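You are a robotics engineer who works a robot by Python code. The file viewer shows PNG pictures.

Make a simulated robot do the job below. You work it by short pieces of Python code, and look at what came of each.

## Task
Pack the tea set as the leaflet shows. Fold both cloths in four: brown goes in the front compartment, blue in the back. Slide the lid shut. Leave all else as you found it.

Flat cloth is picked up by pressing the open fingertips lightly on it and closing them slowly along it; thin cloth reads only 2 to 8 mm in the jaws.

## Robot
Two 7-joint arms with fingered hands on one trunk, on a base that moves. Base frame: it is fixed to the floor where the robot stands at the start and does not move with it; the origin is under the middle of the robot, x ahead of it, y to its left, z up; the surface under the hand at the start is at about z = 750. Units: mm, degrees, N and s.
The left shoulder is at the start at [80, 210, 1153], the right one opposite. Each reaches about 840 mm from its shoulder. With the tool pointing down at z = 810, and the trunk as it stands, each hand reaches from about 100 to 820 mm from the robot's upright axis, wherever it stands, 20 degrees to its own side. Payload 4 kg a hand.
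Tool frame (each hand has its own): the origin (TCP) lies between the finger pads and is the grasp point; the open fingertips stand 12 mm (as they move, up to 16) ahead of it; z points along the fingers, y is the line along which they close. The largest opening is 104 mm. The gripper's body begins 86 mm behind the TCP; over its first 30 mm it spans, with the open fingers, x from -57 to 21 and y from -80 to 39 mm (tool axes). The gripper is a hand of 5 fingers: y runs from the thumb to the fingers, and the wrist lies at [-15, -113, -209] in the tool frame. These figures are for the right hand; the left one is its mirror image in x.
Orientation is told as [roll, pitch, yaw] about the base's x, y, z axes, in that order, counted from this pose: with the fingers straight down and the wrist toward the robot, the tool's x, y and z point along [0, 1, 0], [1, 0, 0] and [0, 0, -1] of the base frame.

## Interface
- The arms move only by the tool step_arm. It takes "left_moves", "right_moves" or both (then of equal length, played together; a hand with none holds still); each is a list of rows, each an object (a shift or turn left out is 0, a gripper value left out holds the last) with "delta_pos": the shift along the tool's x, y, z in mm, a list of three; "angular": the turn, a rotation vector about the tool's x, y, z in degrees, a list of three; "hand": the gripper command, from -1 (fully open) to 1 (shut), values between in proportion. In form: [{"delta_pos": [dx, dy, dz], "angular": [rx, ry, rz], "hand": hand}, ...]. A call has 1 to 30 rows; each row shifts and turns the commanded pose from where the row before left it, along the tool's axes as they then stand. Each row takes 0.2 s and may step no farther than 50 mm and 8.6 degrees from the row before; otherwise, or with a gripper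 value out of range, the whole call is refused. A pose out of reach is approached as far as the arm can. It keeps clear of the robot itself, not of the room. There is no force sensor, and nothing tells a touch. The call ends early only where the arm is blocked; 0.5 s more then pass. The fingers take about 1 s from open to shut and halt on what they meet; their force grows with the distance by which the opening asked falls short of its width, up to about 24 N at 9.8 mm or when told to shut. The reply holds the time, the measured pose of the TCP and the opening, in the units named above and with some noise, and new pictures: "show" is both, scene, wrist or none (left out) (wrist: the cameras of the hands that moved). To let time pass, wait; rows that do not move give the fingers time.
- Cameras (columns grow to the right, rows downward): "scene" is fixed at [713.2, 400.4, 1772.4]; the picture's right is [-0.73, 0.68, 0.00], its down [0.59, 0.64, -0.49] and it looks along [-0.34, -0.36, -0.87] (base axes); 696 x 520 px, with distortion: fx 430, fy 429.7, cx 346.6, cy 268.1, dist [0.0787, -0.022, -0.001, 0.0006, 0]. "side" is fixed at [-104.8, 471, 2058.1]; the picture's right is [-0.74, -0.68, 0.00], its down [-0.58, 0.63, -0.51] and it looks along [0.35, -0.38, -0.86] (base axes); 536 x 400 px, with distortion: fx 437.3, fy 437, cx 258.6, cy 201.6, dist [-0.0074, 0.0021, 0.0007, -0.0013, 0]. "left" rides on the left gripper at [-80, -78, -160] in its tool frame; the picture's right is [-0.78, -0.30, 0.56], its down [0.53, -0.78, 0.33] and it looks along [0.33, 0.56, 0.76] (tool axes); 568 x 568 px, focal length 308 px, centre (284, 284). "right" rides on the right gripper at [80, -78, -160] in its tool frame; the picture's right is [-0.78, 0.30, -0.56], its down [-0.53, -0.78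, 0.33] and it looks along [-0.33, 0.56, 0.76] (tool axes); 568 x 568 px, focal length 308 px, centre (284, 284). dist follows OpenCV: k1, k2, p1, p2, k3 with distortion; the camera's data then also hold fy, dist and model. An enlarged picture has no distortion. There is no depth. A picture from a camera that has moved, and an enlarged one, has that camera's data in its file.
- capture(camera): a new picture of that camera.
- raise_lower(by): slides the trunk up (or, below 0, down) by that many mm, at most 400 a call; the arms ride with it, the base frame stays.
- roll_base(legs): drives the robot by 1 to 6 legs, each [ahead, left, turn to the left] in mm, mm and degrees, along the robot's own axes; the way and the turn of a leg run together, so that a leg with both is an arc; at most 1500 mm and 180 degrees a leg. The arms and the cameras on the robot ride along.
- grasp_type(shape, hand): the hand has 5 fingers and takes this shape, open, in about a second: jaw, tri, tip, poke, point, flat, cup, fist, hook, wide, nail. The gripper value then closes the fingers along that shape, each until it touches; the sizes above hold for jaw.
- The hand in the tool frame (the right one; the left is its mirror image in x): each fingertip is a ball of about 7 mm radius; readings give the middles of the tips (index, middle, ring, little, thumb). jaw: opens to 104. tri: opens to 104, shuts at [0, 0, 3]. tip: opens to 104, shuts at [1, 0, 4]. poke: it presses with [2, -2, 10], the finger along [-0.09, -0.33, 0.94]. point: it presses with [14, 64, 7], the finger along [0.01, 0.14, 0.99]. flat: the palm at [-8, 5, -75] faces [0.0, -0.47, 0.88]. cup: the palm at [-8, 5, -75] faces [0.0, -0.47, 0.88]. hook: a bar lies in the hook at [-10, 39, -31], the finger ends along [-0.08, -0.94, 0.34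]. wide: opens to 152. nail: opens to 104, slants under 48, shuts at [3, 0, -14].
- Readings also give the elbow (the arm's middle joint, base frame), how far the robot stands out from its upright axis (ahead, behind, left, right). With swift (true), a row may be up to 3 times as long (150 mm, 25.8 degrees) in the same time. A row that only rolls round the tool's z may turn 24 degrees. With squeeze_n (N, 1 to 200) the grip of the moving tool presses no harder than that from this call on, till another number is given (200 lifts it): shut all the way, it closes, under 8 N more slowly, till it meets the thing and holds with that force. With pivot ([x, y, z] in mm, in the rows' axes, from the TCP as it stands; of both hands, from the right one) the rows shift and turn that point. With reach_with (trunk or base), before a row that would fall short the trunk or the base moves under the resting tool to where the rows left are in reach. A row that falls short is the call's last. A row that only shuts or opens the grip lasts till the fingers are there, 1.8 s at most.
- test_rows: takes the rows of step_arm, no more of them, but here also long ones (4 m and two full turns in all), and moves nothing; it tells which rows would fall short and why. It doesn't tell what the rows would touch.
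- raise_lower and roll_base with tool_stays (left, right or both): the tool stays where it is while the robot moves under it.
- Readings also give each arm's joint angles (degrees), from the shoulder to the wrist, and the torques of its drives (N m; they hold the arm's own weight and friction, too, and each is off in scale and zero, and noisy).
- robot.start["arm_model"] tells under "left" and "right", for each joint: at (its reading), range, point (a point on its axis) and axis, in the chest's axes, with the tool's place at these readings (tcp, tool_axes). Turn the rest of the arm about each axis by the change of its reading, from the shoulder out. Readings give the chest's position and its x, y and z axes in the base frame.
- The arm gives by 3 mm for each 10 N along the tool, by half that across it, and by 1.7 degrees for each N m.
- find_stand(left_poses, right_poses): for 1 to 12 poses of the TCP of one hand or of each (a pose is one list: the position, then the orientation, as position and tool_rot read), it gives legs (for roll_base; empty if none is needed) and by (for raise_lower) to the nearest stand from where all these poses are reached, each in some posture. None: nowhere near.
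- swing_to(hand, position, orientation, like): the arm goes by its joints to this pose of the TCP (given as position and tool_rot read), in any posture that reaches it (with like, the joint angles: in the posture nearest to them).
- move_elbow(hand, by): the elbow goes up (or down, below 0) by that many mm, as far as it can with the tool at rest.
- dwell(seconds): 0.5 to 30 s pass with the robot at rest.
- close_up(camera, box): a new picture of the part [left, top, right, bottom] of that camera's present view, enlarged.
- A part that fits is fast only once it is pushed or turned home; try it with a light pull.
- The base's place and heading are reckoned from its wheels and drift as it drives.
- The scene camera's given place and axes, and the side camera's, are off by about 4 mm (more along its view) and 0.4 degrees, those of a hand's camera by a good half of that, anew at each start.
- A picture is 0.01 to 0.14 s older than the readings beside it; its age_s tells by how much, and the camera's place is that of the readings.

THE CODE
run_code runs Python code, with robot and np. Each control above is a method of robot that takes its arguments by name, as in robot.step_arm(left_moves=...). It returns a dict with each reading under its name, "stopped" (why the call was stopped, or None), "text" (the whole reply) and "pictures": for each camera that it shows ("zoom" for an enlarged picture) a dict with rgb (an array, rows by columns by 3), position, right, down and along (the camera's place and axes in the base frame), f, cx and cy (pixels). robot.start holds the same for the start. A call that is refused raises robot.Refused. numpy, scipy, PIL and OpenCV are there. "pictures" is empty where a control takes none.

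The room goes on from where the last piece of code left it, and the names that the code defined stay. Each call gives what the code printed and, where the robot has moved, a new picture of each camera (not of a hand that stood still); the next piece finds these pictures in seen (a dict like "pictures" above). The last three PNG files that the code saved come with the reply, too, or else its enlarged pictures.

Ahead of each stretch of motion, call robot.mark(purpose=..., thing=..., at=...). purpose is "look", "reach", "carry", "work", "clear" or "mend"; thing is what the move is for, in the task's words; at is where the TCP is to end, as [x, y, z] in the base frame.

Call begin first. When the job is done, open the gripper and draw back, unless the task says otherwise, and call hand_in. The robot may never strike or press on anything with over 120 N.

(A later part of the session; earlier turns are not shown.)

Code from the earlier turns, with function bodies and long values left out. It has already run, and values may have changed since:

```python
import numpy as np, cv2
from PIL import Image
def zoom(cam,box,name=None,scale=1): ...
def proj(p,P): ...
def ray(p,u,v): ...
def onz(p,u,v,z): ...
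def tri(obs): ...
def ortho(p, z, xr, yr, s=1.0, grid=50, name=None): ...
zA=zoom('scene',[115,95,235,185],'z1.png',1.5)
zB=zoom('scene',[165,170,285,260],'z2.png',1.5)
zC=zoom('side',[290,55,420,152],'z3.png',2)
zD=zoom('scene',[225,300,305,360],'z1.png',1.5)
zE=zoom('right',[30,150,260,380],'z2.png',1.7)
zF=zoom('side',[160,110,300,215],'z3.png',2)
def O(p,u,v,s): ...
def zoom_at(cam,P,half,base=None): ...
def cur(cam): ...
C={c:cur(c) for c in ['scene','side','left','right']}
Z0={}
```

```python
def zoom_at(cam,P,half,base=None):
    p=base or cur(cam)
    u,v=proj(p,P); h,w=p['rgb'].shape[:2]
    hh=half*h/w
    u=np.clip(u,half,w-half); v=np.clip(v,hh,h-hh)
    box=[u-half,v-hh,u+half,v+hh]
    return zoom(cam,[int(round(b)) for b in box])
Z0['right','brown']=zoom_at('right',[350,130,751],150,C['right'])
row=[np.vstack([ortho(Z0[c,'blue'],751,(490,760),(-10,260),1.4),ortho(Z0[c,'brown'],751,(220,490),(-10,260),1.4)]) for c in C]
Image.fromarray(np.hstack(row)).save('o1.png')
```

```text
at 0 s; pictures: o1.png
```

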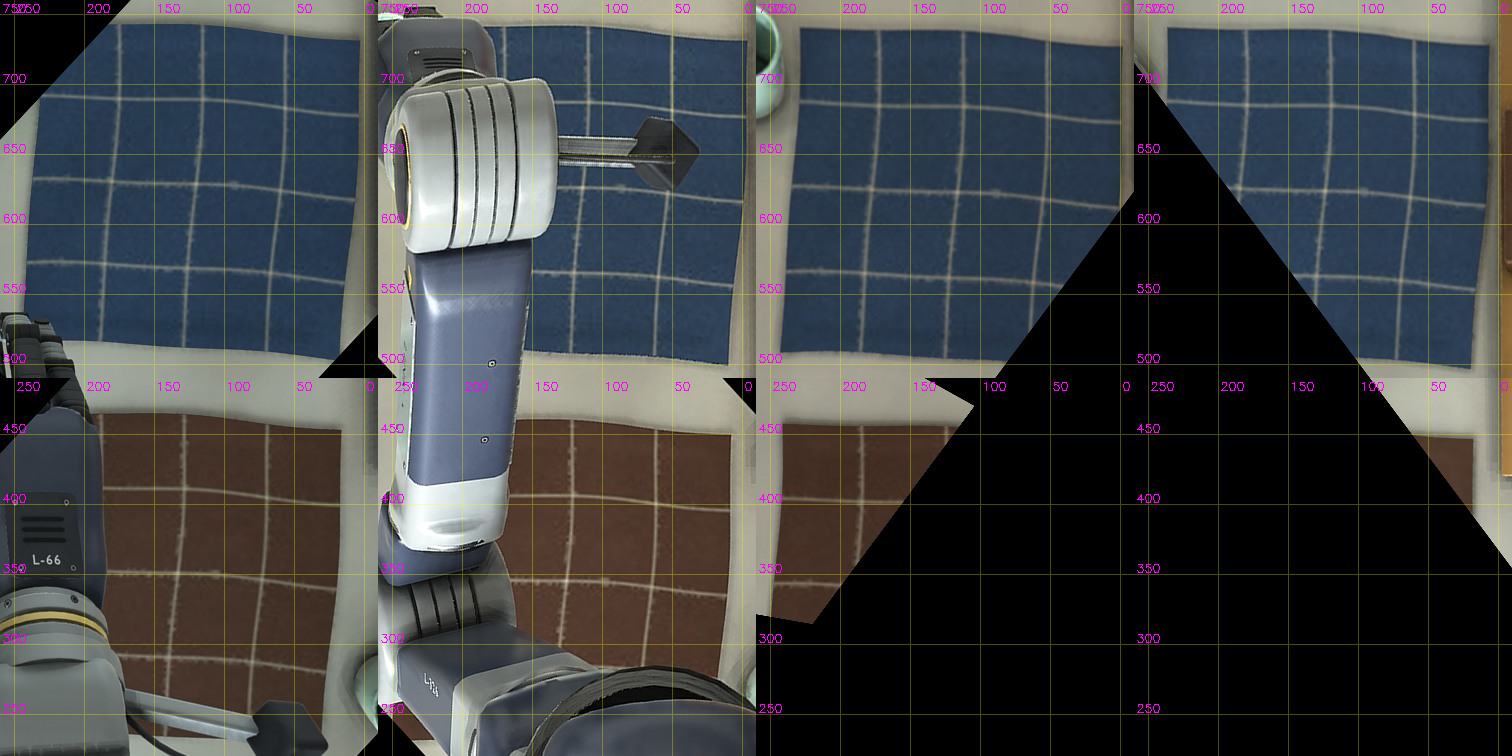

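```python
from scipy.spatial.transform import Rotation as Rot
from scipy.optimize import least_squares
def patch(p,P,half,s):
    g=np.arange(-half,half+1e-6,1/s)
    X,Y=np.meshgrid(P[0]-g,P[1]-g,indexing='ij')
    uv=proj(p,np.stack([X,Y,np.full_like(X,P[2])],-1)).astype(np.float32)
    gr=cv2.cvtColor(p['rgb'],cv2.COLOR_RGB2GRAY).astype(np.float32)
    return cv2.remap(gr,uv[...,0],uv[...,1],cv2.INTER_CUBIC)
def match(pref,Pref,p,Pg,half=14,search=12,s=3):
    T=patch(pref,Pref,half,s); I=patch(p,Pg,half+search,s)
    R=cv2.matchTemplate(I,T,cv2.TM_CCOEFF_NORMED)
    i,j=np.unravel_index(R.argmax(),R.shape); sc=R[i,j]
    if i in(0,R.shape[0]-1) or j in(0,R.shape[1]-1): return None,0
    di=0.5*(R[i-1,j]-R[i+1,j])/(R[i-1,j]-2*R[i,j]+R[i+1,j]); dj=0.5*(R[i,j-1]-R[i,j+1])/(R[i,j-1]-2*R[i,j]+R[i,j+1])
    P=np.array([Pg[0]-((i+di)/s-search),Pg[1]-((j+dj)/s-search),Pg[2]])
    return P,sc
OBS=[]  # (name, cam, picture, u, v)
def addobs(name,cam,p,u,v): OBS.append((name,cam,p,float(u),float(v)))
feat={}
for i,(x,y) in enumerate([(690,176),(688,115),(683,56),(630,180),(627,121),(622,60),(571,186),(569,128),(564,67)]): feat['bl%d'%i]=np.array([x,y,751.5])
for i,(x,y) in enumerate([(409,128),(403,68),(349,131),(344,69),(290,139),(286,78),(411,186)]): feat['br%d'%i]=np.array([x,y,751.5])
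feat['blc0']=np.array([743,230,751.5]);feat['blc1']=np.array([731,3,751.5]);feat['blc2']=np.array([504,17,751.5]);feat['brc0']=np.array([453,16,751.5])
for i,(x,y) in enumerate([(675,-135),(640,-135),(590,-135),(555,-135),(660,-200),(590,-215),(545,-180),(660,-240)]): feat['lt%d'%i]=np.array([x,y,768.])
for n,P in feat.items():
    zs={c:zoom_at(c,P,{'scene':58,'side':45,'left':60,'right':60}[c],C[c]) for c in C}
    addobs(n,'scene',zs['scene'],*proj(zs['scene'],P))
    out=[n]
    for c in ['side','left','right']:
        u,v=proj(zs[c],P)
        if not(30<u<zs[c]['rgb'].shape[1]-30 and 30<v<zs[c]['rgb'].shape[0]-30): continue
        Q,sc=match(zs['scene'],P,zs[c],P)
        if sc>0.8:
            addobs(n,c,zs[c],*proj(zs[c],Q)); out.append((c,np.round((Q-P)[:2],1).tolist(),round(float(sc),2)))
    print(out)
Image.fromarray(np.zeros((8,8,3),np.uint8)).save('o1.png')
```

```text
['bl0', ('left', [-5.8, -3.0], 0.99), ('right', [-5.1, 3.7], 0.99)]
['bl1', ('side', [-2.6, -6.0], 0.99), ('left', [-5.9, -3.8], 0.99), ('right', [-4.9, 3.1], 1.0)]
['bl2', ('side', [-2.0, -6.3], 0.84), ('left', [-6.0, -4.4], 1.0), ('right', [-4.8, 2.6], 0.99)]
['bl3', ('left', [-6.4, -3.1], 1.0)]
['bl4', ('side', [-2.9, -6.1], 0.99), ('left', [-6.5, -3.8], 0.99), ('right', [-5.4, 2.9], 1.0)]
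['bl5', ('side', [-2.7, -6.7], 0.87), ('left', [-6.6, -4.5], 0.99), ('right', [-5.2, 2.4], 0.99)]
['bl6', ('left', [-7.3, -3.3], 1.0)]
['bl7', ('side', [-3.7, -6.3], 1.0), ('left', [-7.4, -4.0], 1.0)]
['bl8', ('side', [-3.2, -7.1], 0.99), ('left', [-7.2, -4.7], 0.97), ('right', [-5.6, 2.1], 0.99)]
['br0', ('side', [-5.3, -7.5], 0.99)]
['br1', ('side', [-4.9, -8.1], 0.99)]
['br2', ('side', [-6.1, -7.9], 0.99)]
['br3', ('side', [-5.7, -8.4], 1.0)]
['br4']
['br5']
['br6']
['blc0', ('left', [-5.0, -2.7], 0.99), ('right', [-4.5, 4.3], 0.99)]
['blc1', ('side', [-1.2, -6.3], 0.96), ('left', [-5.1, -5.4], 0.97), ('right', [-3.7, 1.0], 0.82)]
['blc2', ('side', [-3.9, -7.9], 0.99), ('right', [-6.5, 0.4], 0.99)]
['brc0', ('side', [-4.1, -8.1], 0.99), ('right', [-6.8, 0.1], 0.99)]
['lt0', ('side', [0.1, -8.2], 0.99), ('right', [-3.0, 1.4], 0.99)]
['lt1', ('side', [-0.2, -8.5], 0.98), ('right', [-3.3, 1.1], 0.99)]
['lt2', ('side', [-0.7, -8.5], 0.98), ('right', [-3.8, 0.8], 0.98)]
['lt3', ('side', [-1.0, -8.9], 0.99), ('right', [-4.1, 0.7], 0.99)]
['lt4', ('side', [0.5, -9.1], 0.98)]
['lt5', ('side', [-0.1, -9.4], 0.99), ('right', [-3.5, 0.1], 0.99)]
['lt6', ('side', [-0.9, -9.3], 0.99), ('right', [-4.2, -0.1], 0.99)]
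['lt7']
at 0 s; pictures: o1.png
```

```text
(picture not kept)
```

```python
def ao(name,cam,p,u,v,s): addobs(name,cam,*O(p,u,v,s))
ao('bx_br','scene',zA,86,411,1.5); ao('bx_br','side',zC,451,106,2)
ao('bx_fr','scene',zA,852,44,1.5); ao('bx_fr','side',zC,948,443,2)
ao('h_red','scene',zA,407,596,1.5); ao('h_red','side',zC,432,349,2)
ao('h_green','scene',zA,618,488,1.5); ao('h_green','side',zC,563,443,2)
ao('h_bowl','scene',zB,253,101,1.5); ao('h_bowl','side',zC,338,519,2)
ao('divT','scene',zB,449,95,1.5); ao('divT','side',zC,333,616,2)
for n,a,b,c in [('hda',(638,253),(520,420),(430,575)),('hdb',(685,300),(468,392),(409,592)),('hdc',(222,585),(688,192),(283,457)),('hdd',(268,640),(648,165),(260,474))]:
    ao(n,'scene',zD,*a,1.5); ao(n,'right',zE,*b,1.7); ao(n,'side',zF,*c,2)
CAL={c:np.zeros(6) for c in C}
def corr(p,cam,cal=None):
    k=CAL[cam] if cal is None else cal
    A=np.stack([p['right'],p['down'],p['along']],1)
    U,_,Vt=np.linalg.svd(A); A=U@Vt
    q=dict(p); q['position']=p['position']+A@k[:3]
    B=A@Rot.from_rotvec(np.radians(k[3:])).as_matrix()
    q['right'],q['down'],q['along']=B[:,0],B[:,1],B[:,2]
    return q
def BA(OBS,verbose=True,planar=lambda n:n[:2] in('bl','br')):
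    names=sorted({o[0] for o in OBS if sum(1 for q in OBS if q[0]==o[0])>1})
    obs=[o for o in OBS if o[0] in names]
    X0=np.array([tri([(corr(p,c),u,v) for n,c,p,u,v in obs if n==m])[0] for m in names])
    cams=['scene','side','left','right']
    sig={'scene':[4,4,6,.4,.4,.4],'side':[4,4,6,.4,.4,.4],'left':[2,2,3,.25,.25,.25],'right':[2,2,3,.25,.25,.25]}
    idx={n:i for i,n in enumerate(names)}
    def f(x):
        cal={c:x[6*i:6*i+6] for i,c in enumerate(cams)}; zt=x[24]; X=x[25:].reshape(-1,3)
        r=[cal[c]/np.array(sig[c]) for c in cams]
        for n,c,p,u,v in obs:
            q=corr(p,c,cal[c]); P=X[idx[n]]
            d=(P-q['position'])@q['along']
            r.append((proj(q,P)-[u,v])*d/q['f']/0.4)
        r.append(np.array([(X[idx[n]][2]-zt)/0.5 for n in names if planar(n)]))
        r.append(np.array([(zt-751.5)/3]))
        return np.concatenate(r)
    x0=np.concatenate([CAL[c] for c in cams]+[[751.5],X0.ravel()])
    s=least_squares(f,x0,loss='soft_l1',f_scale=2)
    for i,c in enumerate(cams): CAL[c]=s.x[6*i:6*i+6]
    X=s.x[25:].reshape(-1,3)
    if verbose:
        print('rms',np.sqrt(np.mean(s.fun**2)),'zt',s.x[24])
        for c in cams: print(c,np.round(CAL[c],2))
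    return {n:X[idx[n]] for n in names}
np.set_printoptions(suppress=True,precision=1,linewidth=150)
PT=BA(OBS)
for n in PT: print(n,PT[n])
```

```text
rms 0.47762045143714554 zt 753.0174078255857
scene [ 1.7 -1.8 -2.5  0.3  0.1 -0.2]
side [-2.5  1.6  3.2 -0.1  0.   0.1]
left [-0.6  0.4  2.8 -0.1 -0.  -0.1]
right [ 1.3  1.2  0.7 -0.1  0.1 -0. ]
bl0 [683.  175.4 753. ]
bl1 [681.1 114.2 753. ]
bl2 [676.3  55.1 753. ]
bl3 [622.9 179.2 753.1]
bl4 [620.  120.  753.1]
bl5 [615.1  58.9 753.1]
bl6 [563.7 184.8 753. ]
bl7 [561.7 126.7 753. ]
bl8 [557.   65.6 753.2]
blc0 [736.  229.5 753.1]
blc1 [724.8   1.7 752.8]
blc2 [496.7  14.8 752.8]
br0 [401.1 126.  753. ]
br1 [395.2  65.8 753.1]
br2 [340.7 128.7 753. ]
br3 [335.8  66.5 753.1]
brc0 [445.6  13.6 752.8]
bx_br [ 538.6 -722.7  854.6]
bx_fr [ 244.8 -699.9  855. ]
divT [ 409.  -475.3  801.9]
h_bowl [ 453.1 -541.4  777.7]
h_green [ 402.7 -651.1  778.5]
h_red [ 485.6 -658.1  777.9]
hda [555.2 -25.4 784.2]
hdb [554.5 -11.5 785.1]
hdc [652.9 -25.2 784.2]
hdd [653.2 -11.4 783.8]
lt0 [ 668.9 -135.6  771.2]
lt1 [ 633.8 -135.8  771.3]
lt2 [ 583.8 -136.   771.3]
lt3 [ 548.7 -136.1  771.5]
lt4 [ 654.  -200.7  771.7]
lt5 [ 584.  -215.9  771.6]
lt6 [ 538.8 -181.3  771.4]
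at 0 s; pictures: none, as the robot has not moved
```

```python
from scipy.ndimage import map_coordinates, gaussian_filter
def cz(cam,P,half,base=None):
    return corr(zoom_at(cam,P,half,base),cam)
def circ(c,r,n=90):
    t=np.linspace(0,2*np.pi,n,endpoint=False)
    return np.stack([c[0]+r*np.cos(t),c[1]+r*np.sin(t),np.full(n,c[2])],1)
def draw(p,curves=(),pts=(),crop=None,scale=1,col=(255,0,255)):
    im=p['rgb'].copy()
    if scale!=1: im=cv2.resize(im,None,fx=scale,fy=scale,interpolation=cv2.INTER_CUBIC)
    for cu in curves:
        for u,v in (proj(p,cu)+0.5)*scale-0.5:
            if abs(u)<5000 and abs(v)<5000: cv2.circle(im,(int(round(u)),int(round(v))),1,col,-1)
    for P in pts:
        u,v=(proj(p,P)+0.5)*scale-0.5; cv2.drawMarker(im,(int(round(u)),int(round(v))),(0,255,255),cv2.MARKER_CROSS,10,1)
    if crop is not None:
        u,v=(proj(p,crop[0])+0.5)*scale; h=crop[1]
        im=cv2.copyMakeBorder(im,2*h,2*h,2*h,2*h,cv2.BORDER_CONSTANT)
        u=int(np.clip(u,0,p['rgb'].shape[1]*scale));v=int(np.clip(v,0,p['rgb'].shape[0]*scale))
        im=im[v+h:v+3*h,u+h:u+3*h]
    return im
def sheet(ims,ncol,name):
    h=max(i.shape[0] for i in ims); w=max(i.shape[1] for i in ims)
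    ims=[cv2.copyMakeBorder(i,0,h-i.shape[0],0,w-i.shape[1],cv2.BORDER_CONSTANT) for i in ims]
    while len(ims)%ncol: ims.append(np.zeros_like(ims[0]))
    Image.fromarray(np.vstack([np.hstack(ims[i:i+ncol]) for i in range(0,len(ims),ncol)])).save(name)
OB={'red':[265,-118,825,26],'green':[288,315,825,26],'bowl':[448,352,810,42],'cup1':[263,-22,795,25],'cup2':[697,262,795,25],'cup3':[835,115,795,25],'blid':[318,-232,762,42]}
ZO={}
ims=[]
for n,o in OB.items():
    for c,h in [('scene',58),('side',45)]:
        ZO[n,c]=cz(c,o[:3],h,C[c])
        ims.append(draw(ZO[n,c],[circ(o[:3],o[3],36)],crop=(o[:3],130),scale=1 if c=='scene' else 1.3))
sheet(ims,6,'o1.png')
```

```text
at 0 s; pictures: o1.png
```

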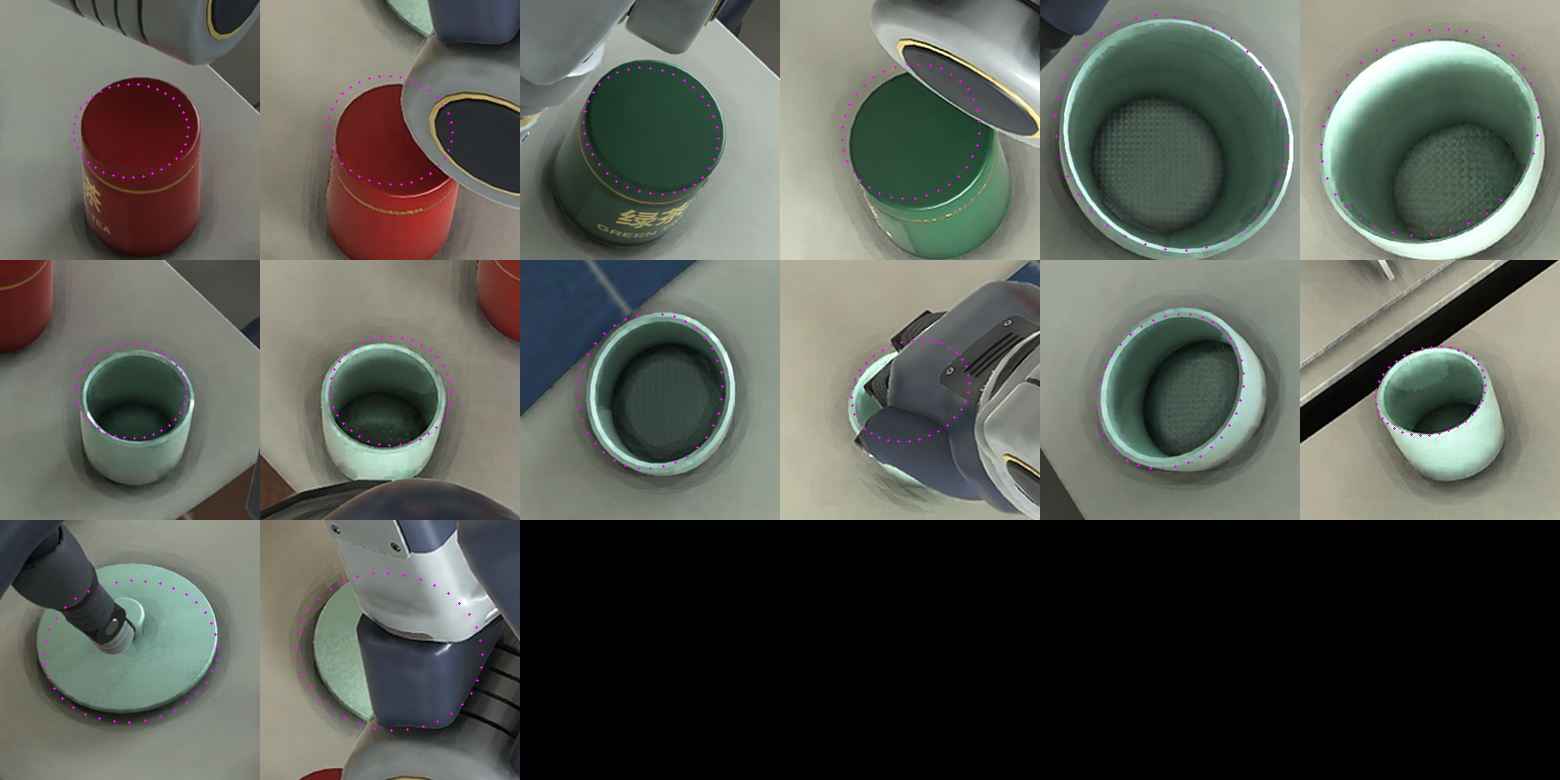

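```python
def sheet2pic(p,P,scale,h,tile,ncol,uv):
    u0,v0=(proj(p,P)+0.5)*scale
    u=uv[0]-(tile%ncol)*2*h-h+int(u0); v=uv[1]-(tile//ncol)*2*h-h+int(v0)
    return (u+0.5)/scale-0.5,(v+0.5)/scale-0.5
def fitcirc(obs,x0,fixz=None,fixr=None):
    def f(x):
        z=x[2] if fixz is None else fixz; r=x[3] if fixr is None else fixr
        return [np.hypot(*(onz(p,u,v,z)[:2]-x[:2]))-r for p,u,v in obs]+[1e-3*(x[2]-x0[2]),1e-3*(x[3]-x0[3])]
    s=least_squares(f,np.array(x0,float)); x=s.x
    if fixz is not None:x[2]=fixz
    if fixr is not None:x[3]=fixr
    return x,np.abs(s.fun).max()
picks={'red':([(82,127),(200,127),(140,78),(141,176)],[(335,135),(398,84),(400,193),(350,174)]),
'green':([(586,124),(725,130),(652,60),(660,193)],[(850,148),(915,208),(996,140),(875,92)]),
'bowl':([(1063,135),(1293,140),(1165,18),(1185,254)],[(1323,155),(1535,130),(1440,41),(1418,243)]),
'cup1':([(82,398),(194,398),(137,350),(138,446)],[(321,398),(445,396),(385,343),(383,451)]),
'cup2':([(589,392),(736,392),(660,313),(664,475)],[(850,410),(868,366),(857,435)]),
'cup3':([(1099,395),(1246,380),(1183,308),(1162,469)],[(1377,402),(1486,382),(1440,348),(1420,437)]),
'blid':([(37,636),(217,634),(130,563),(125,708)],[(314,642),(325,604),(330,690),(355,585)])}
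FIT={}
ims=[]
for k,(n,o) in enumerate(OB.items()):
    obs=[]
    for j,(c,sc) in enumerate([('scene',1),('side',1.3)]):
        obs+=[(ZO[n,c],*sheet2pic(ZO[n,c],o[:3],sc,130,2*k+j,6,uv)) for uv in picks[n][j]]
    x,e=fitcirc(obs,o); FIT[n]=x; print(n,x,round(e,2))
    for c in['scene','side']:
        rb={'red':x[3],'green':x[3],'bowl':28,'blid':x[3]}.get(n,21)
        ims.append(draw(ZO[n,c],[circ(x[:3],x[3],36),circ([x[0],x[1],751],rb,24)],crop=(x[:3]-[0,0,15],130),scale=1 if c=='scene' else 1.3))
sheet(ims,6,'o1.png')
```

```text
red [ 260.  -116.9  824.5   26.6] 1.09
green [283.3 314.1 820.7  27.2] 1.21
bowl [446.2 354.6 807.4  41.6] 0.7
cup1 [263.2 -17.3 795.3  25.4] 0.79
cup2 [694.4 265.2 793.4  25.8] 0.88
cup3 [833.9 115.  794.9  25.3] 0.87
blid [ 312.2 -240.8  759.8   43.7] 2.02
at 0 s; pictures: o1.png
```

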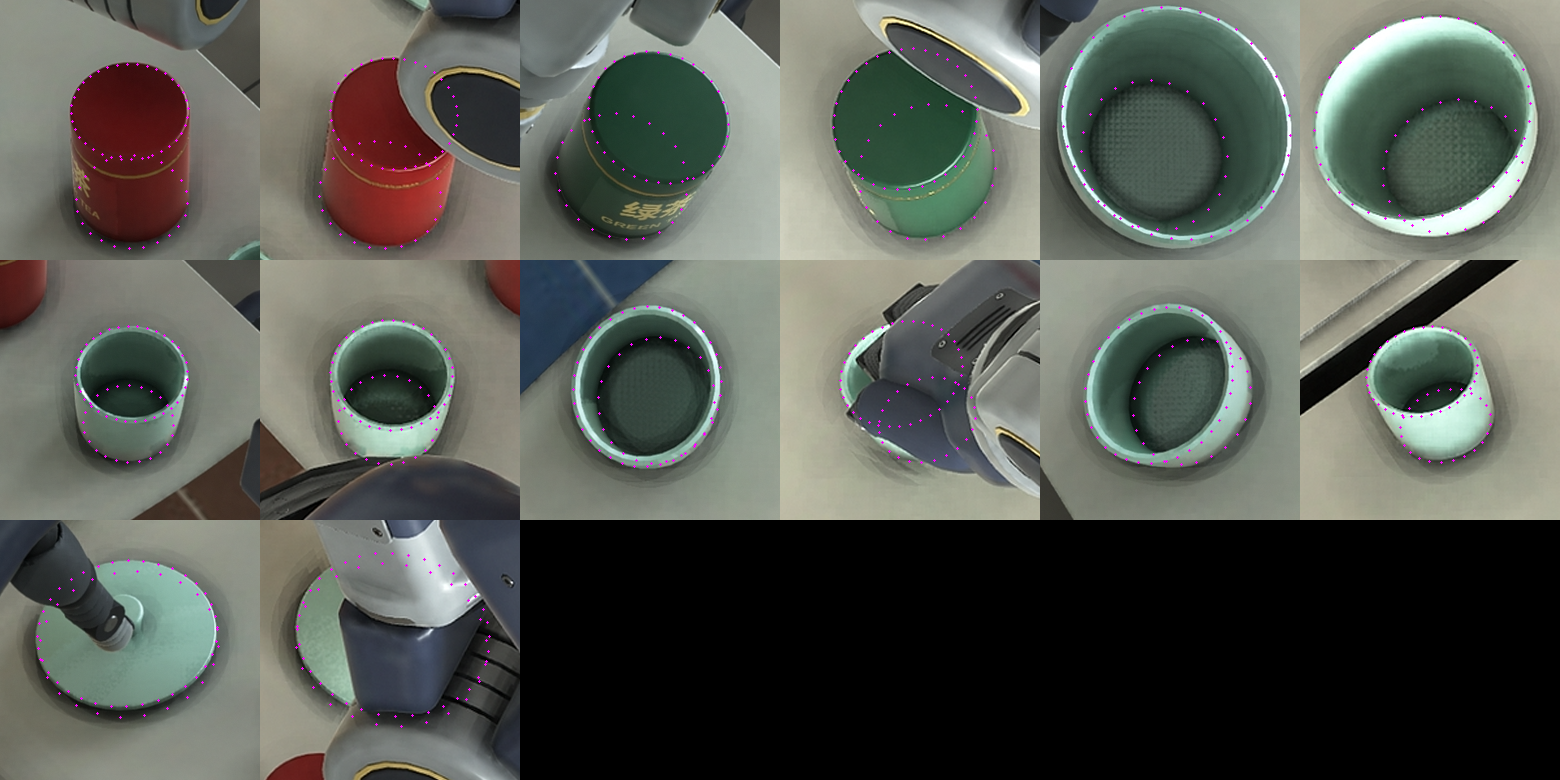

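```python
cA,cB,cC=corr(zA,'scene'),corr(zB,'scene'),corr(zC,'side')
def oz(p,u,v,s,z): return onz(*O(p,u,v,s),z)
bl=oz(cB,203,486,1.5,854.8); br=oz(cA,86,411,1.5,854.8); fr=oz(cA,852,44,1.5,854.8)
print(bl,br,fr,np.linalg.norm(bl-br),np.linalg.norm(fr-br),np.degrees(np.arctan2(*(br-fr)[1::-1])),np.degrees(np.arctan2(*(bl-br)[1::-1]))-90)
BYAW=np.radians(-4.4)
ex=np.array([np.cos(BYAW),np.sin(BYAW),0]); ey=np.array([-np.sin(BYAW),np.cos(BYAW),0])
BO=(bl+fr)/2; BO[2]=0
def b2w(a,b,z): return BO+a*ex+b*ey+np.array([0,0,z])
def w2b(P): return np.array([(P-BO)@ex,(P-BO)@ey,P[2]])
print('centre',BO)
print('bl bottom',w2b(oz(cB,310,679,1.5,751)), 'bl top',w2b(bl))
print('back wall inner/left inner top',w2b(oz(cB,227,470,1.5,854.8)),' right',w2b(oz(cA,121,415,1.5,854.8)))
for n,P in PT.items():
    if n[:2] in('h_','di','bx'): print(n,w2b(P))
holes={'red':(cA,[(324,608),(490,586),(415,536),(397,657)]),'green':(cA,[(537,497),(699,480),(628,430),(608,547)]),
'c3':(cA,[(757,362),(902,348),(838,303),(822,405)]),'c2':(cA,[(856,472),(1003,460),(937,412),(922,519)]),'bowl':(cB,[(144,112),(362,88),(265,19),(238,184)])}
H={}
for n,(p,l) in holes.items():
    x,e=fitcirc([O(p,u,v,1.5) for u,v in l],list(oz(p,*np.mean(l,0),1.5,778))+[28],fixz=778); H[n]=x; print(n,x,w2b(x[:3]),round(e,2))
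print('floor corner back comp',w2b(oz(cB,470,190,1.5,759)),w2b(oz(cB,470,190,1.5,757)))
print('insert corner',w2b(oz(cA,890,236,1.5,778)))
print('divider end',w2b(oz(cB,88,280,1.5,802)))
zJ=zoom('scene',[200,135,280,195],'z1.png',1.5)
zK=zoom('scene',[190,95,248,139],'z2.png',1.5)
zL=zoom('side',[375,92,420,126],'z3.png',2)
```

```text
[ 567.4 -350.6  854.8] [ 538.6 -722.4  854.8] [ 244.7 -699.8  854.8] 372.8997691916284 294.8028919911284 -4.389364421440985 -4.42070957939724
centre [ 406.  -525.2    0. ]
bl bottom [147.3 190.6 751. ] bl top [147.5 186.5 854.8]
back wall inner/left inner top [139.  185.7 854.8]  right [ 138.9 -177.4  854.8]
bx_br [ 147.3 -186.8  854.6]
bx_fr [-147.4 -186.5  855. ]
divT [ -0.9  50.  801.9]
h_bowl [ 48.1 -12.5 777.7]
h_green [   6.3 -125.8  778.5]
h_red [  89.6 -126.4  777.9]
red [ 485.6 -658.   778.    28.7] [  89.5 -126.3  778. ] 0.05
green [ 402.4 -651.8  778.    28.7] [   6.1 -126.5  778. ] 0.03
c3 [ 308.1 -656.5  778.    26.4] [ -87.6 -138.4  778. ] 0.12
c2 [ 313.5 -585.   778.    26.4] [-87.7 -66.7 778. ] 0.04
bowl [ 452.9 -541.3  778.    37.4] [ 47.9 -12.5 778. ] 0.01
floor corner back comp [  4.9  52.4 759. ] [  4.4  50.6 757. ]
insert corner [-136.5 -178.5  778. ]
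divider end [132.4  45.4 802. ]
at 0 s; pictures: z1.png, z2.png, z3.png
```

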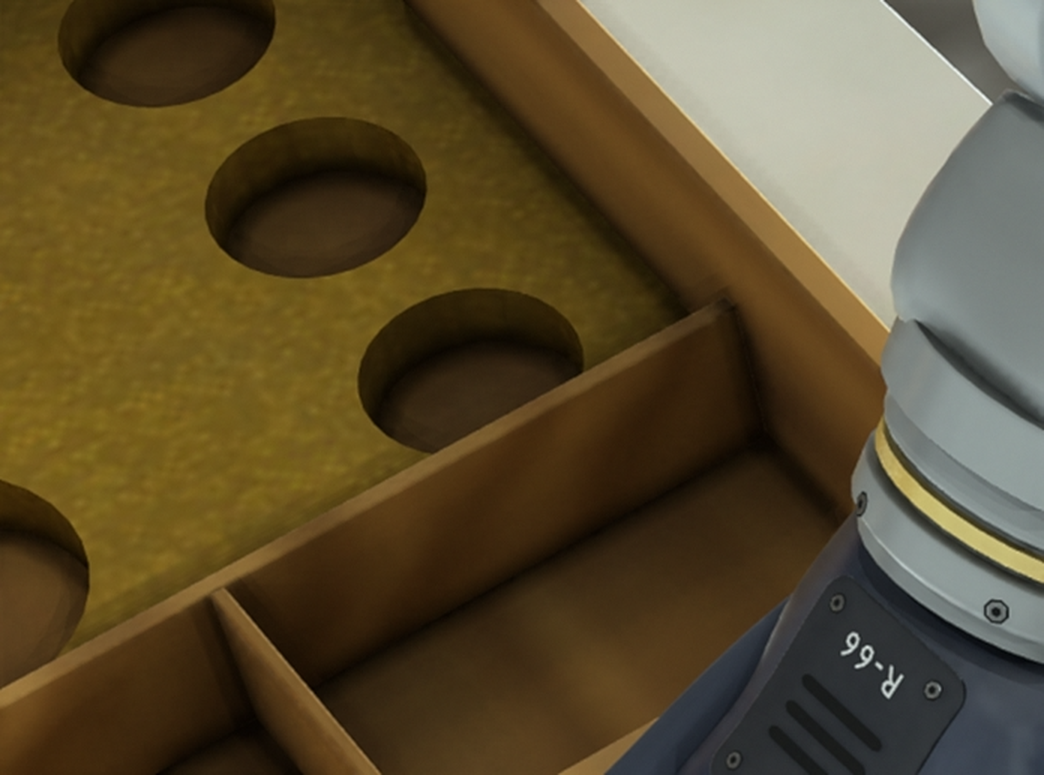

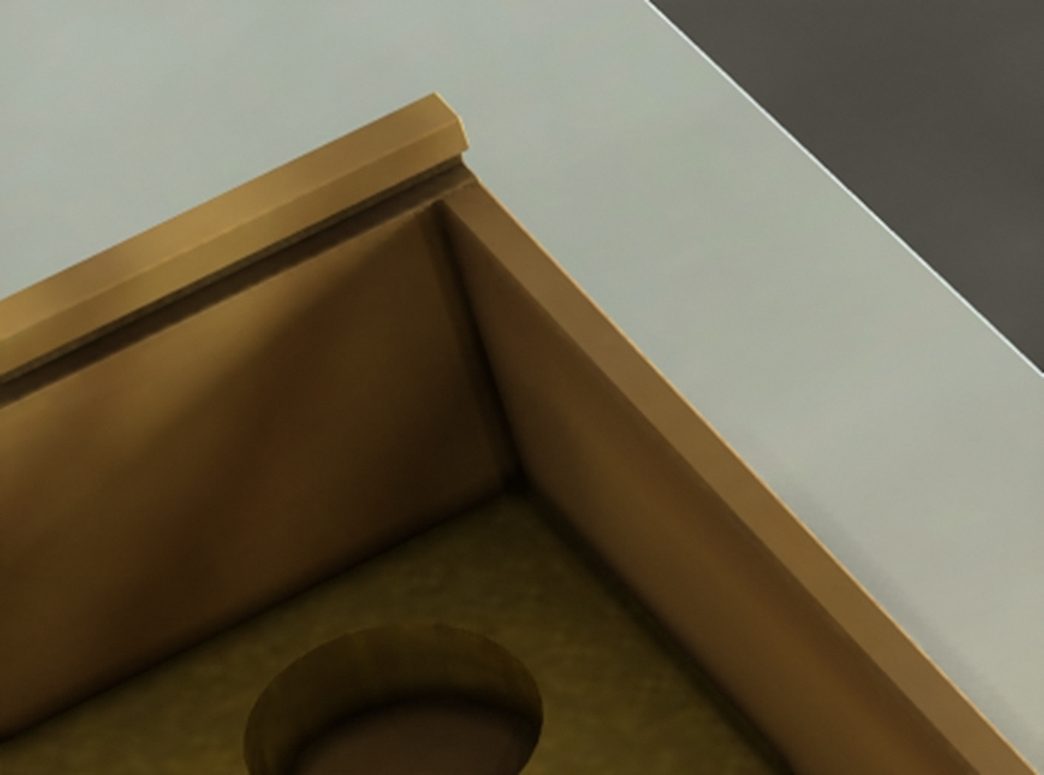

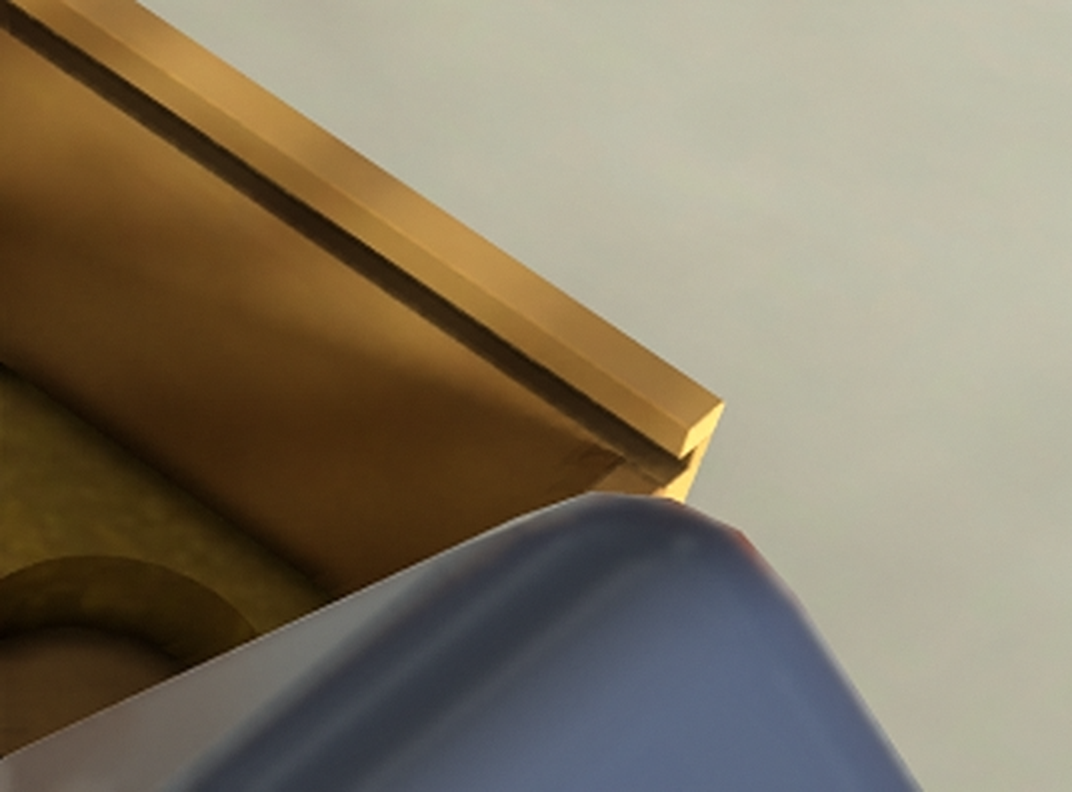

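```python
cJ,cK,cL=corr(zJ,'scene'),corr(zK,'scene'),corr(zL,'side')
def onplane(p,u,v,s,P0,n):
    p,u,v=O(p,u,v,s); d=ray(p,u,v); t=((P0-p['position'])@n)/(d@n); return p['position']+t*d
F0=b2w(-147.4,0,0)
for uv in [(436,93),(460,115),(468,147),(461,156),(465,165),(479,180)]: print('K',w2b(onplane(cK,*uv,1.5,F0,ex)))
for uv in [(724,402),(688,428),(680,458),(697,449),(690,467),(665,487)]: print('L',w2b(onplane(cL,*uv,2,F0,ex)))
W0=b2w(0,-177.5,0)
for uv in [(0,340),(0,377),(0,405),(440,200)]: print('K wall',w2b(onplane(cK,*uv,1.5,W0,ey)))
for uv in [(300,155),(300,195),(300,226),(626,457)]: print('L wall',w2b(onplane(cL,*uv,2,W0,ey)))
x,e=fitcirc([O(cJ,u,v,1.5) for u,v in [(358,382),(583,355),(485,288),(400,443)]],list(b2w(-87.7,5,778))+[26.4],fixz=778); H['c1']=x; print(x,w2b(x[:3]),e)
for uv in [(728,293),(738,305),(211,594),(222,589)]: print('div',w2b(oz(cJ,*uv,1.5,802)))
print('floor',w2b(onplane(cJ,766,440,1.5,b2w(-138.5,0,0),ex)))
zM=zoom('scene',[125,230,335,390],'z1.png',1.6)
zN=zoom('right',[200,400,400,568],'z2.png',1.5)
zP=zoom('right',[20,300,140,420],'z3.png',1.5)
```

```text
K [-147.4 -187.4  854.3]
K [-147.4 -178.5  855.3]
K [-147.4 -179.5  847.9]
K [-147.4 -184.6  842.6]
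K [-147.4 -184.   841.1]
K [-147.4 -179.2  841. ]
L [-147.4 -186.3  855.5]
L [-147.4 -176.4  857. ]
L [-147.4 -178.1  848.8]
L [-147.4 -183.4  846.9]
L [-147.4 -183.6  842.6]
L [-147.4 -177.   843. ]
K wall [ -56.5 -177.5  855.5]
K wall [ -54.2 -177.5  848.7]
K wall [ -52.4 -177.5  843.6]
K wall [-138.9 -177.5  842.2]
L wall [ -69.6 -177.5  857.3]
L wall [ -71.9 -177.5  850.1]
L wall [ -73.7 -177.5  844.4]
L wall [-139.3 -177.5  843. ]
[ 319.2 -513.   778.    26.5] [-87.5   5.5 778. ] 0.016908231996279
div [-139.7   44.5  802. ]
div [-139.5   49.1  802. ]
div [  1.4  49.7 802. ]
div [ -1.3  49.9 802. ]
floor [-138.5   48.3  756.5]
at 0 s; pictures: z1.png, z2.png, z3.png
```

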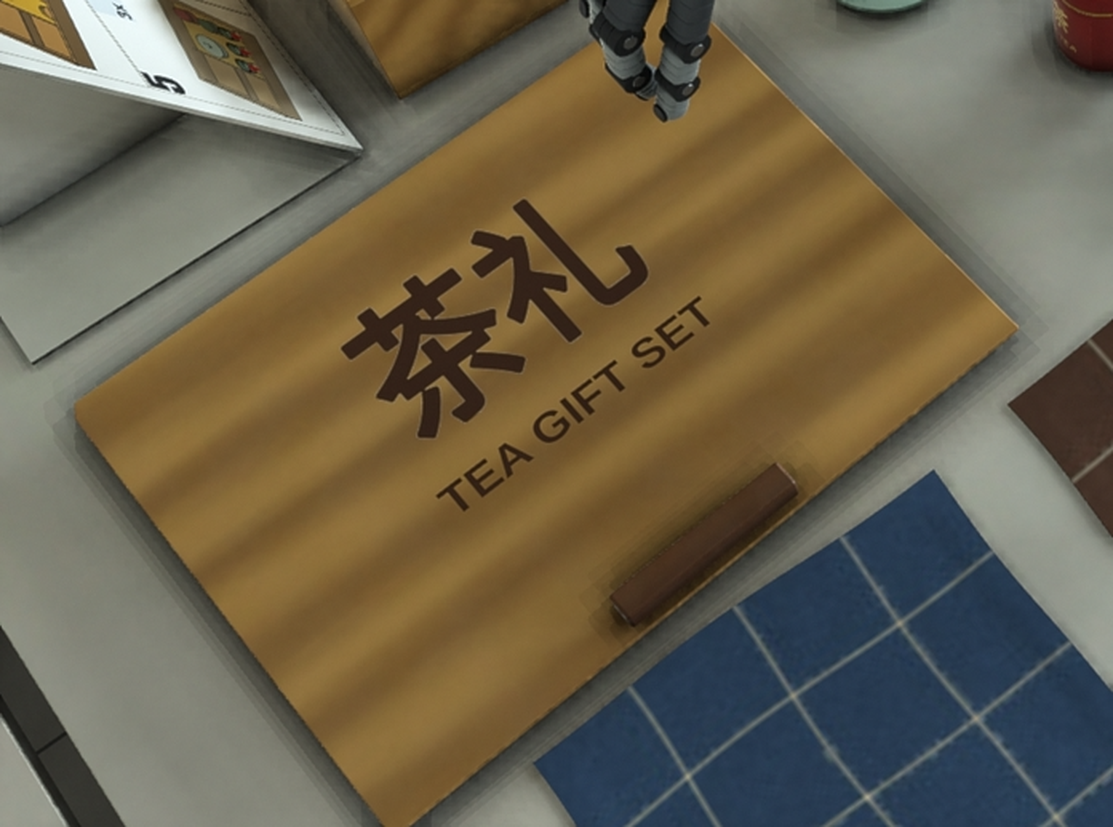

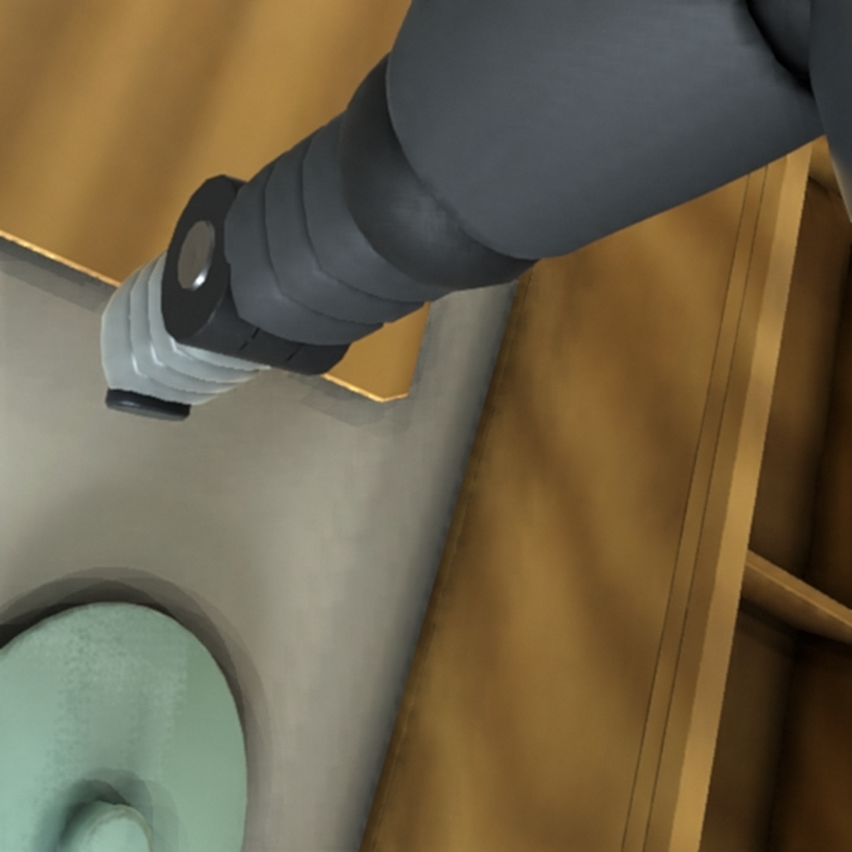

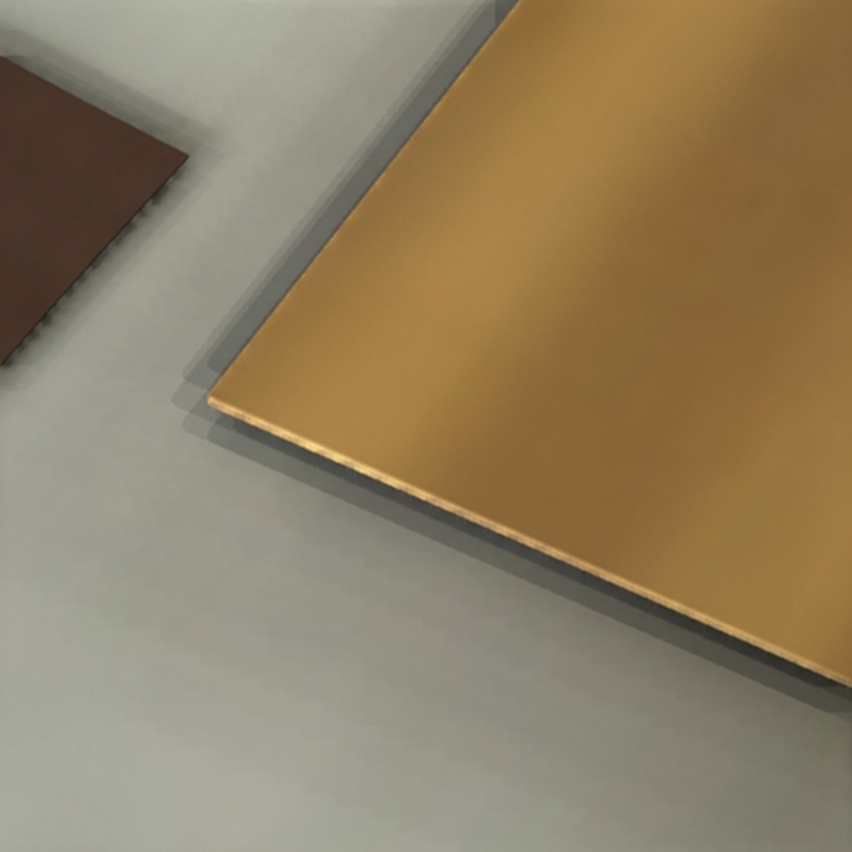

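```python
cM=corr(zM,'scene')
for uv in [(1020,327),(75,417),(78,402),(718,30),(385,826)]: print('lid',oz(cM,*uv,1.6,771.4))
print('leaflet base',oz(cM,362,151,1.6,753),oz(cM,33,363,1.6,753))
R0=np.array([[0,1,0],[1,0,0],[0,0,-1.]]).T
def RPY(r=0,p=0,y=0): return Rot.from_euler('xyz',[r,p,y],degrees=True).as_matrix()@R0
def toRPY(R): return Rot.from_matrix(R@R0.T).as_euler('xyz',degrees=True)
AM=robot.start['arm_model']
def fk(h,q):
    m=AM[h]; R=np.eye(3); t=np.zeros(3); pts=[]
    for i in range(7):
        a=np.array(m['axis'][i]); a/=np.linalg.norm(a); c=np.array(m['point'][i])
        pts.append(R@c+t)
        Ri=Rot.from_rotvec(a*np.radians(q[i]-m['at'][i])).as_matrix()
        t=t+R@(c-Ri@c); R=R@Ri
    return R@np.array(m['tcp'])+t, R@np.array(m['tool_axes']).T, np.array(pts)
def ik(h,P,R,chest,q0=None,cyaw=0,w=0.02):
    m=AM[h]; rg=np.array(m['range']); q0=np.clip(np.array(m['at'] if q0 is None else q0,float),rg[:,0]+1,rg[:,1]-1)
    Rc=Rot.from_euler('z',cyaw,degrees=True).as_matrix()
    Pc=Rc.T@(np.array(P)-chest); Rr=Rc.T@R
    def f(q):
        p,r,_=fk(h,q); return np.concatenate([p-Pc,200*Rot.from_matrix(r@Rr.T).as_rotvec(),w*(q-q0)])
    s=least_squares(f,q0,bounds=(rg[:,0],rg[:,1]))
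    p,r,pts=fk(h,s.x)
    return s.x,np.linalg.norm(s.fun[:6]),pts@Rc.T+chest
tests={'red':((260,-117,815),(0,0,0)),'red-20':((260,-117,815),(0,0,-20)),'redhole0':((486,-658,822),(0,0,-4)),'redhole-90':((486,-658,822),(0,0,-90)),
'green':((283,314,812),(0,0,60)),'ghole':((402,-652,820),(0,0,0)),'bowl':((446,355,795),(0,0,60)),'bhole':((453,-541,805),(0,0,-30)),
'blid':((312,-241,772),(0,0,0)),'cup1':((263,-17,785),(0,0,30)),'c3':((308,-656,792),(0,0,25)),'c1':((319,-513,792),(0,0,25)),'cup2':((694,265,785),(0,0,40))}
for n,(P,o) in tests.items():
    s=n.ljust(11)
    for dz in(-60,0,80,160):
        q,e,pts=ik('right',P,RPY(*o),np.array([3.7,0.7,1152.7+dz]))
        s+=' | %d e%.0f el%s j4 %d j6 %d'%(dz,e,np.round(pts[3]).astype(int).tolist(),q[3],q[5])
    print(s)
```

```text
lid [418.1  -6.3 771.4]
lid [ 789.8 -283.7  771.4]
lid [ 784.7 -289.9  771.4]
lid [ 419.8 -251.9  771.4]
lid [789.2 -12.1 771.4]
leaflet base [ 601.  -330.8  753. ] [ 791.7 -337.3  753. ]
red         | -60 e7 el[0, -274, 810] j4 146 j6 -102 | 0 e0 el[-65, -313, 911] j4 140 j6 -79 | 80 e0 el[-93, -313, 1010] j4 126 j6 -60 | 160 e0 el[-96, -298, 1086] j4 111 j6 -46
red-20      | -60 e0 el[22, -249, 801] j4 143 j6 -114 | 0 e0 el[-19, -299, 883] j4 136 j6 -98 | 80 e0 el[-53, -312, 984] j4 123 j6 -80 | 160 e0 el[-58, -307, 1065] j4 108 j6 -66
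redhole0    | -60 e0 el[262, -399, 945] j4 42 j6 -84 | 0 e0 el[253, -392, 987] j4 38 j6 -77 | 80 e0 el[242, -395, 1059] j4 25 j6 -64 | 160 e7 el[230, -417, 1154] j4 2 j6 -45
redhole-90  | -60 e0 el[285, -339, 914] j4 53 j6 -81 | 0 e0 el[272, -332, 956] j4 49 j6 -73 | 80 e0 el[258, -332, 1023] j4 38 j6 -63 | 160 e0 el[253, -354, 1113] j4 18 j6 -50
green       | -60 e0 el[168, -37, 863] j4 74 j6 -81 | 0 e0 el[160, -58, 906] j4 70 j6 -72 | 80 e0 el[151, -75, 973] j4 61 j6 -59 | 160 e0 el[145, -76, 1052] j4 47 j6 -44
ghole       | -60 e0 el[236, -395, 913] j4 57 j6 -97 | 0 e0 el[226, -382, 954] j4 53 j6 -90 | 80 e0 el[214, -376, 1020] j4 43 j6 -79 | 160 e0 el[203, -389, 1104] j4 25 j6 -64
bowl        | -60 e0 el[226, 11, 950] j4 31 j6 -59 | 0 e0 el[223, 8, 1002] j4 23 j6 -49 | 80 e5 el[229, 13, 1096] j4 2 j6 -30 | 160 e35 el[216, -4, 1140] j4 2 j6 -19
bhole       | -60 e0 el[236, -276, 844] j4 89 j6 -88 | 0 e0 el[213, -260, 887] j4 84 j6 -78 | 80 e0 el[190, -248, 955] j4 75 j6 -64 | 160 e0 el[180, -248, 1031] j4 62 j6 -50
blid        | -60 e0 el[-54, -212, 824] j4 139 j6 -81 | 0 e0 el[-90, -222, 906] j4 130 j6 -64 | 80 e0 el[-101, -238, 995] j4 116 j6 -46 | 160 e0 el[-89, -252, 1068] j4 99 j6 -32
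cup1        | -60 e0 el[23, -264, 803] j4 137 j6 -90 | 0 e0 el[-15, -292, 880] j4 129 j6 -73 | 80 e0 el[-36, -302, 972] j4 116 j6 -55 | 160 e0 el[-37, -295, 1050] j4 100 j6 -40
c3          | -60 e0 el[192, -429, 919] j4 47 j6 -111 | 0 e0 el[185, -420, 965] j4 42 j6 -103 | 80 e0 el[174, -422, 1041] j4 27 j6 -90 | 160 e7 el[155, -445, 1140] j4 2 j6 -71
c1          | -60 e0 el[122, -349, 830] j4 88 j6 -114 | 0 e0 el[187, -299, 886] j4 83 j6 -114 | 80 e0 el[173, -281, 956] j4 74 j6 -102 | 160 e0 el[166, -281, 1034] j4 59 j6 -89
cup2        | -60 e54 el[311, -34, 1013] j4 2 j6 -33 | 0 e65 el[303, -39, 1045] j4 2 j6 -27 | 80 e88 el[291, -47, 1092] j4 2 j6 -19 | 160 e120 el[277, -57, 1144] j4 2 j6 -11
at 0 s; pictures: none, as the robot has not moved
```

```python
zQ=zoom('side',[0,200,268,400],'z1.png',2)
zR=zoom('scene',[360,60,640,330],'z2.png',1.5)
zS=zoom('left',[0,60,300,360],'z3.png',1.5)
```

```text
at 0 s; pictures: z1.png, z2.png, z3.png
```

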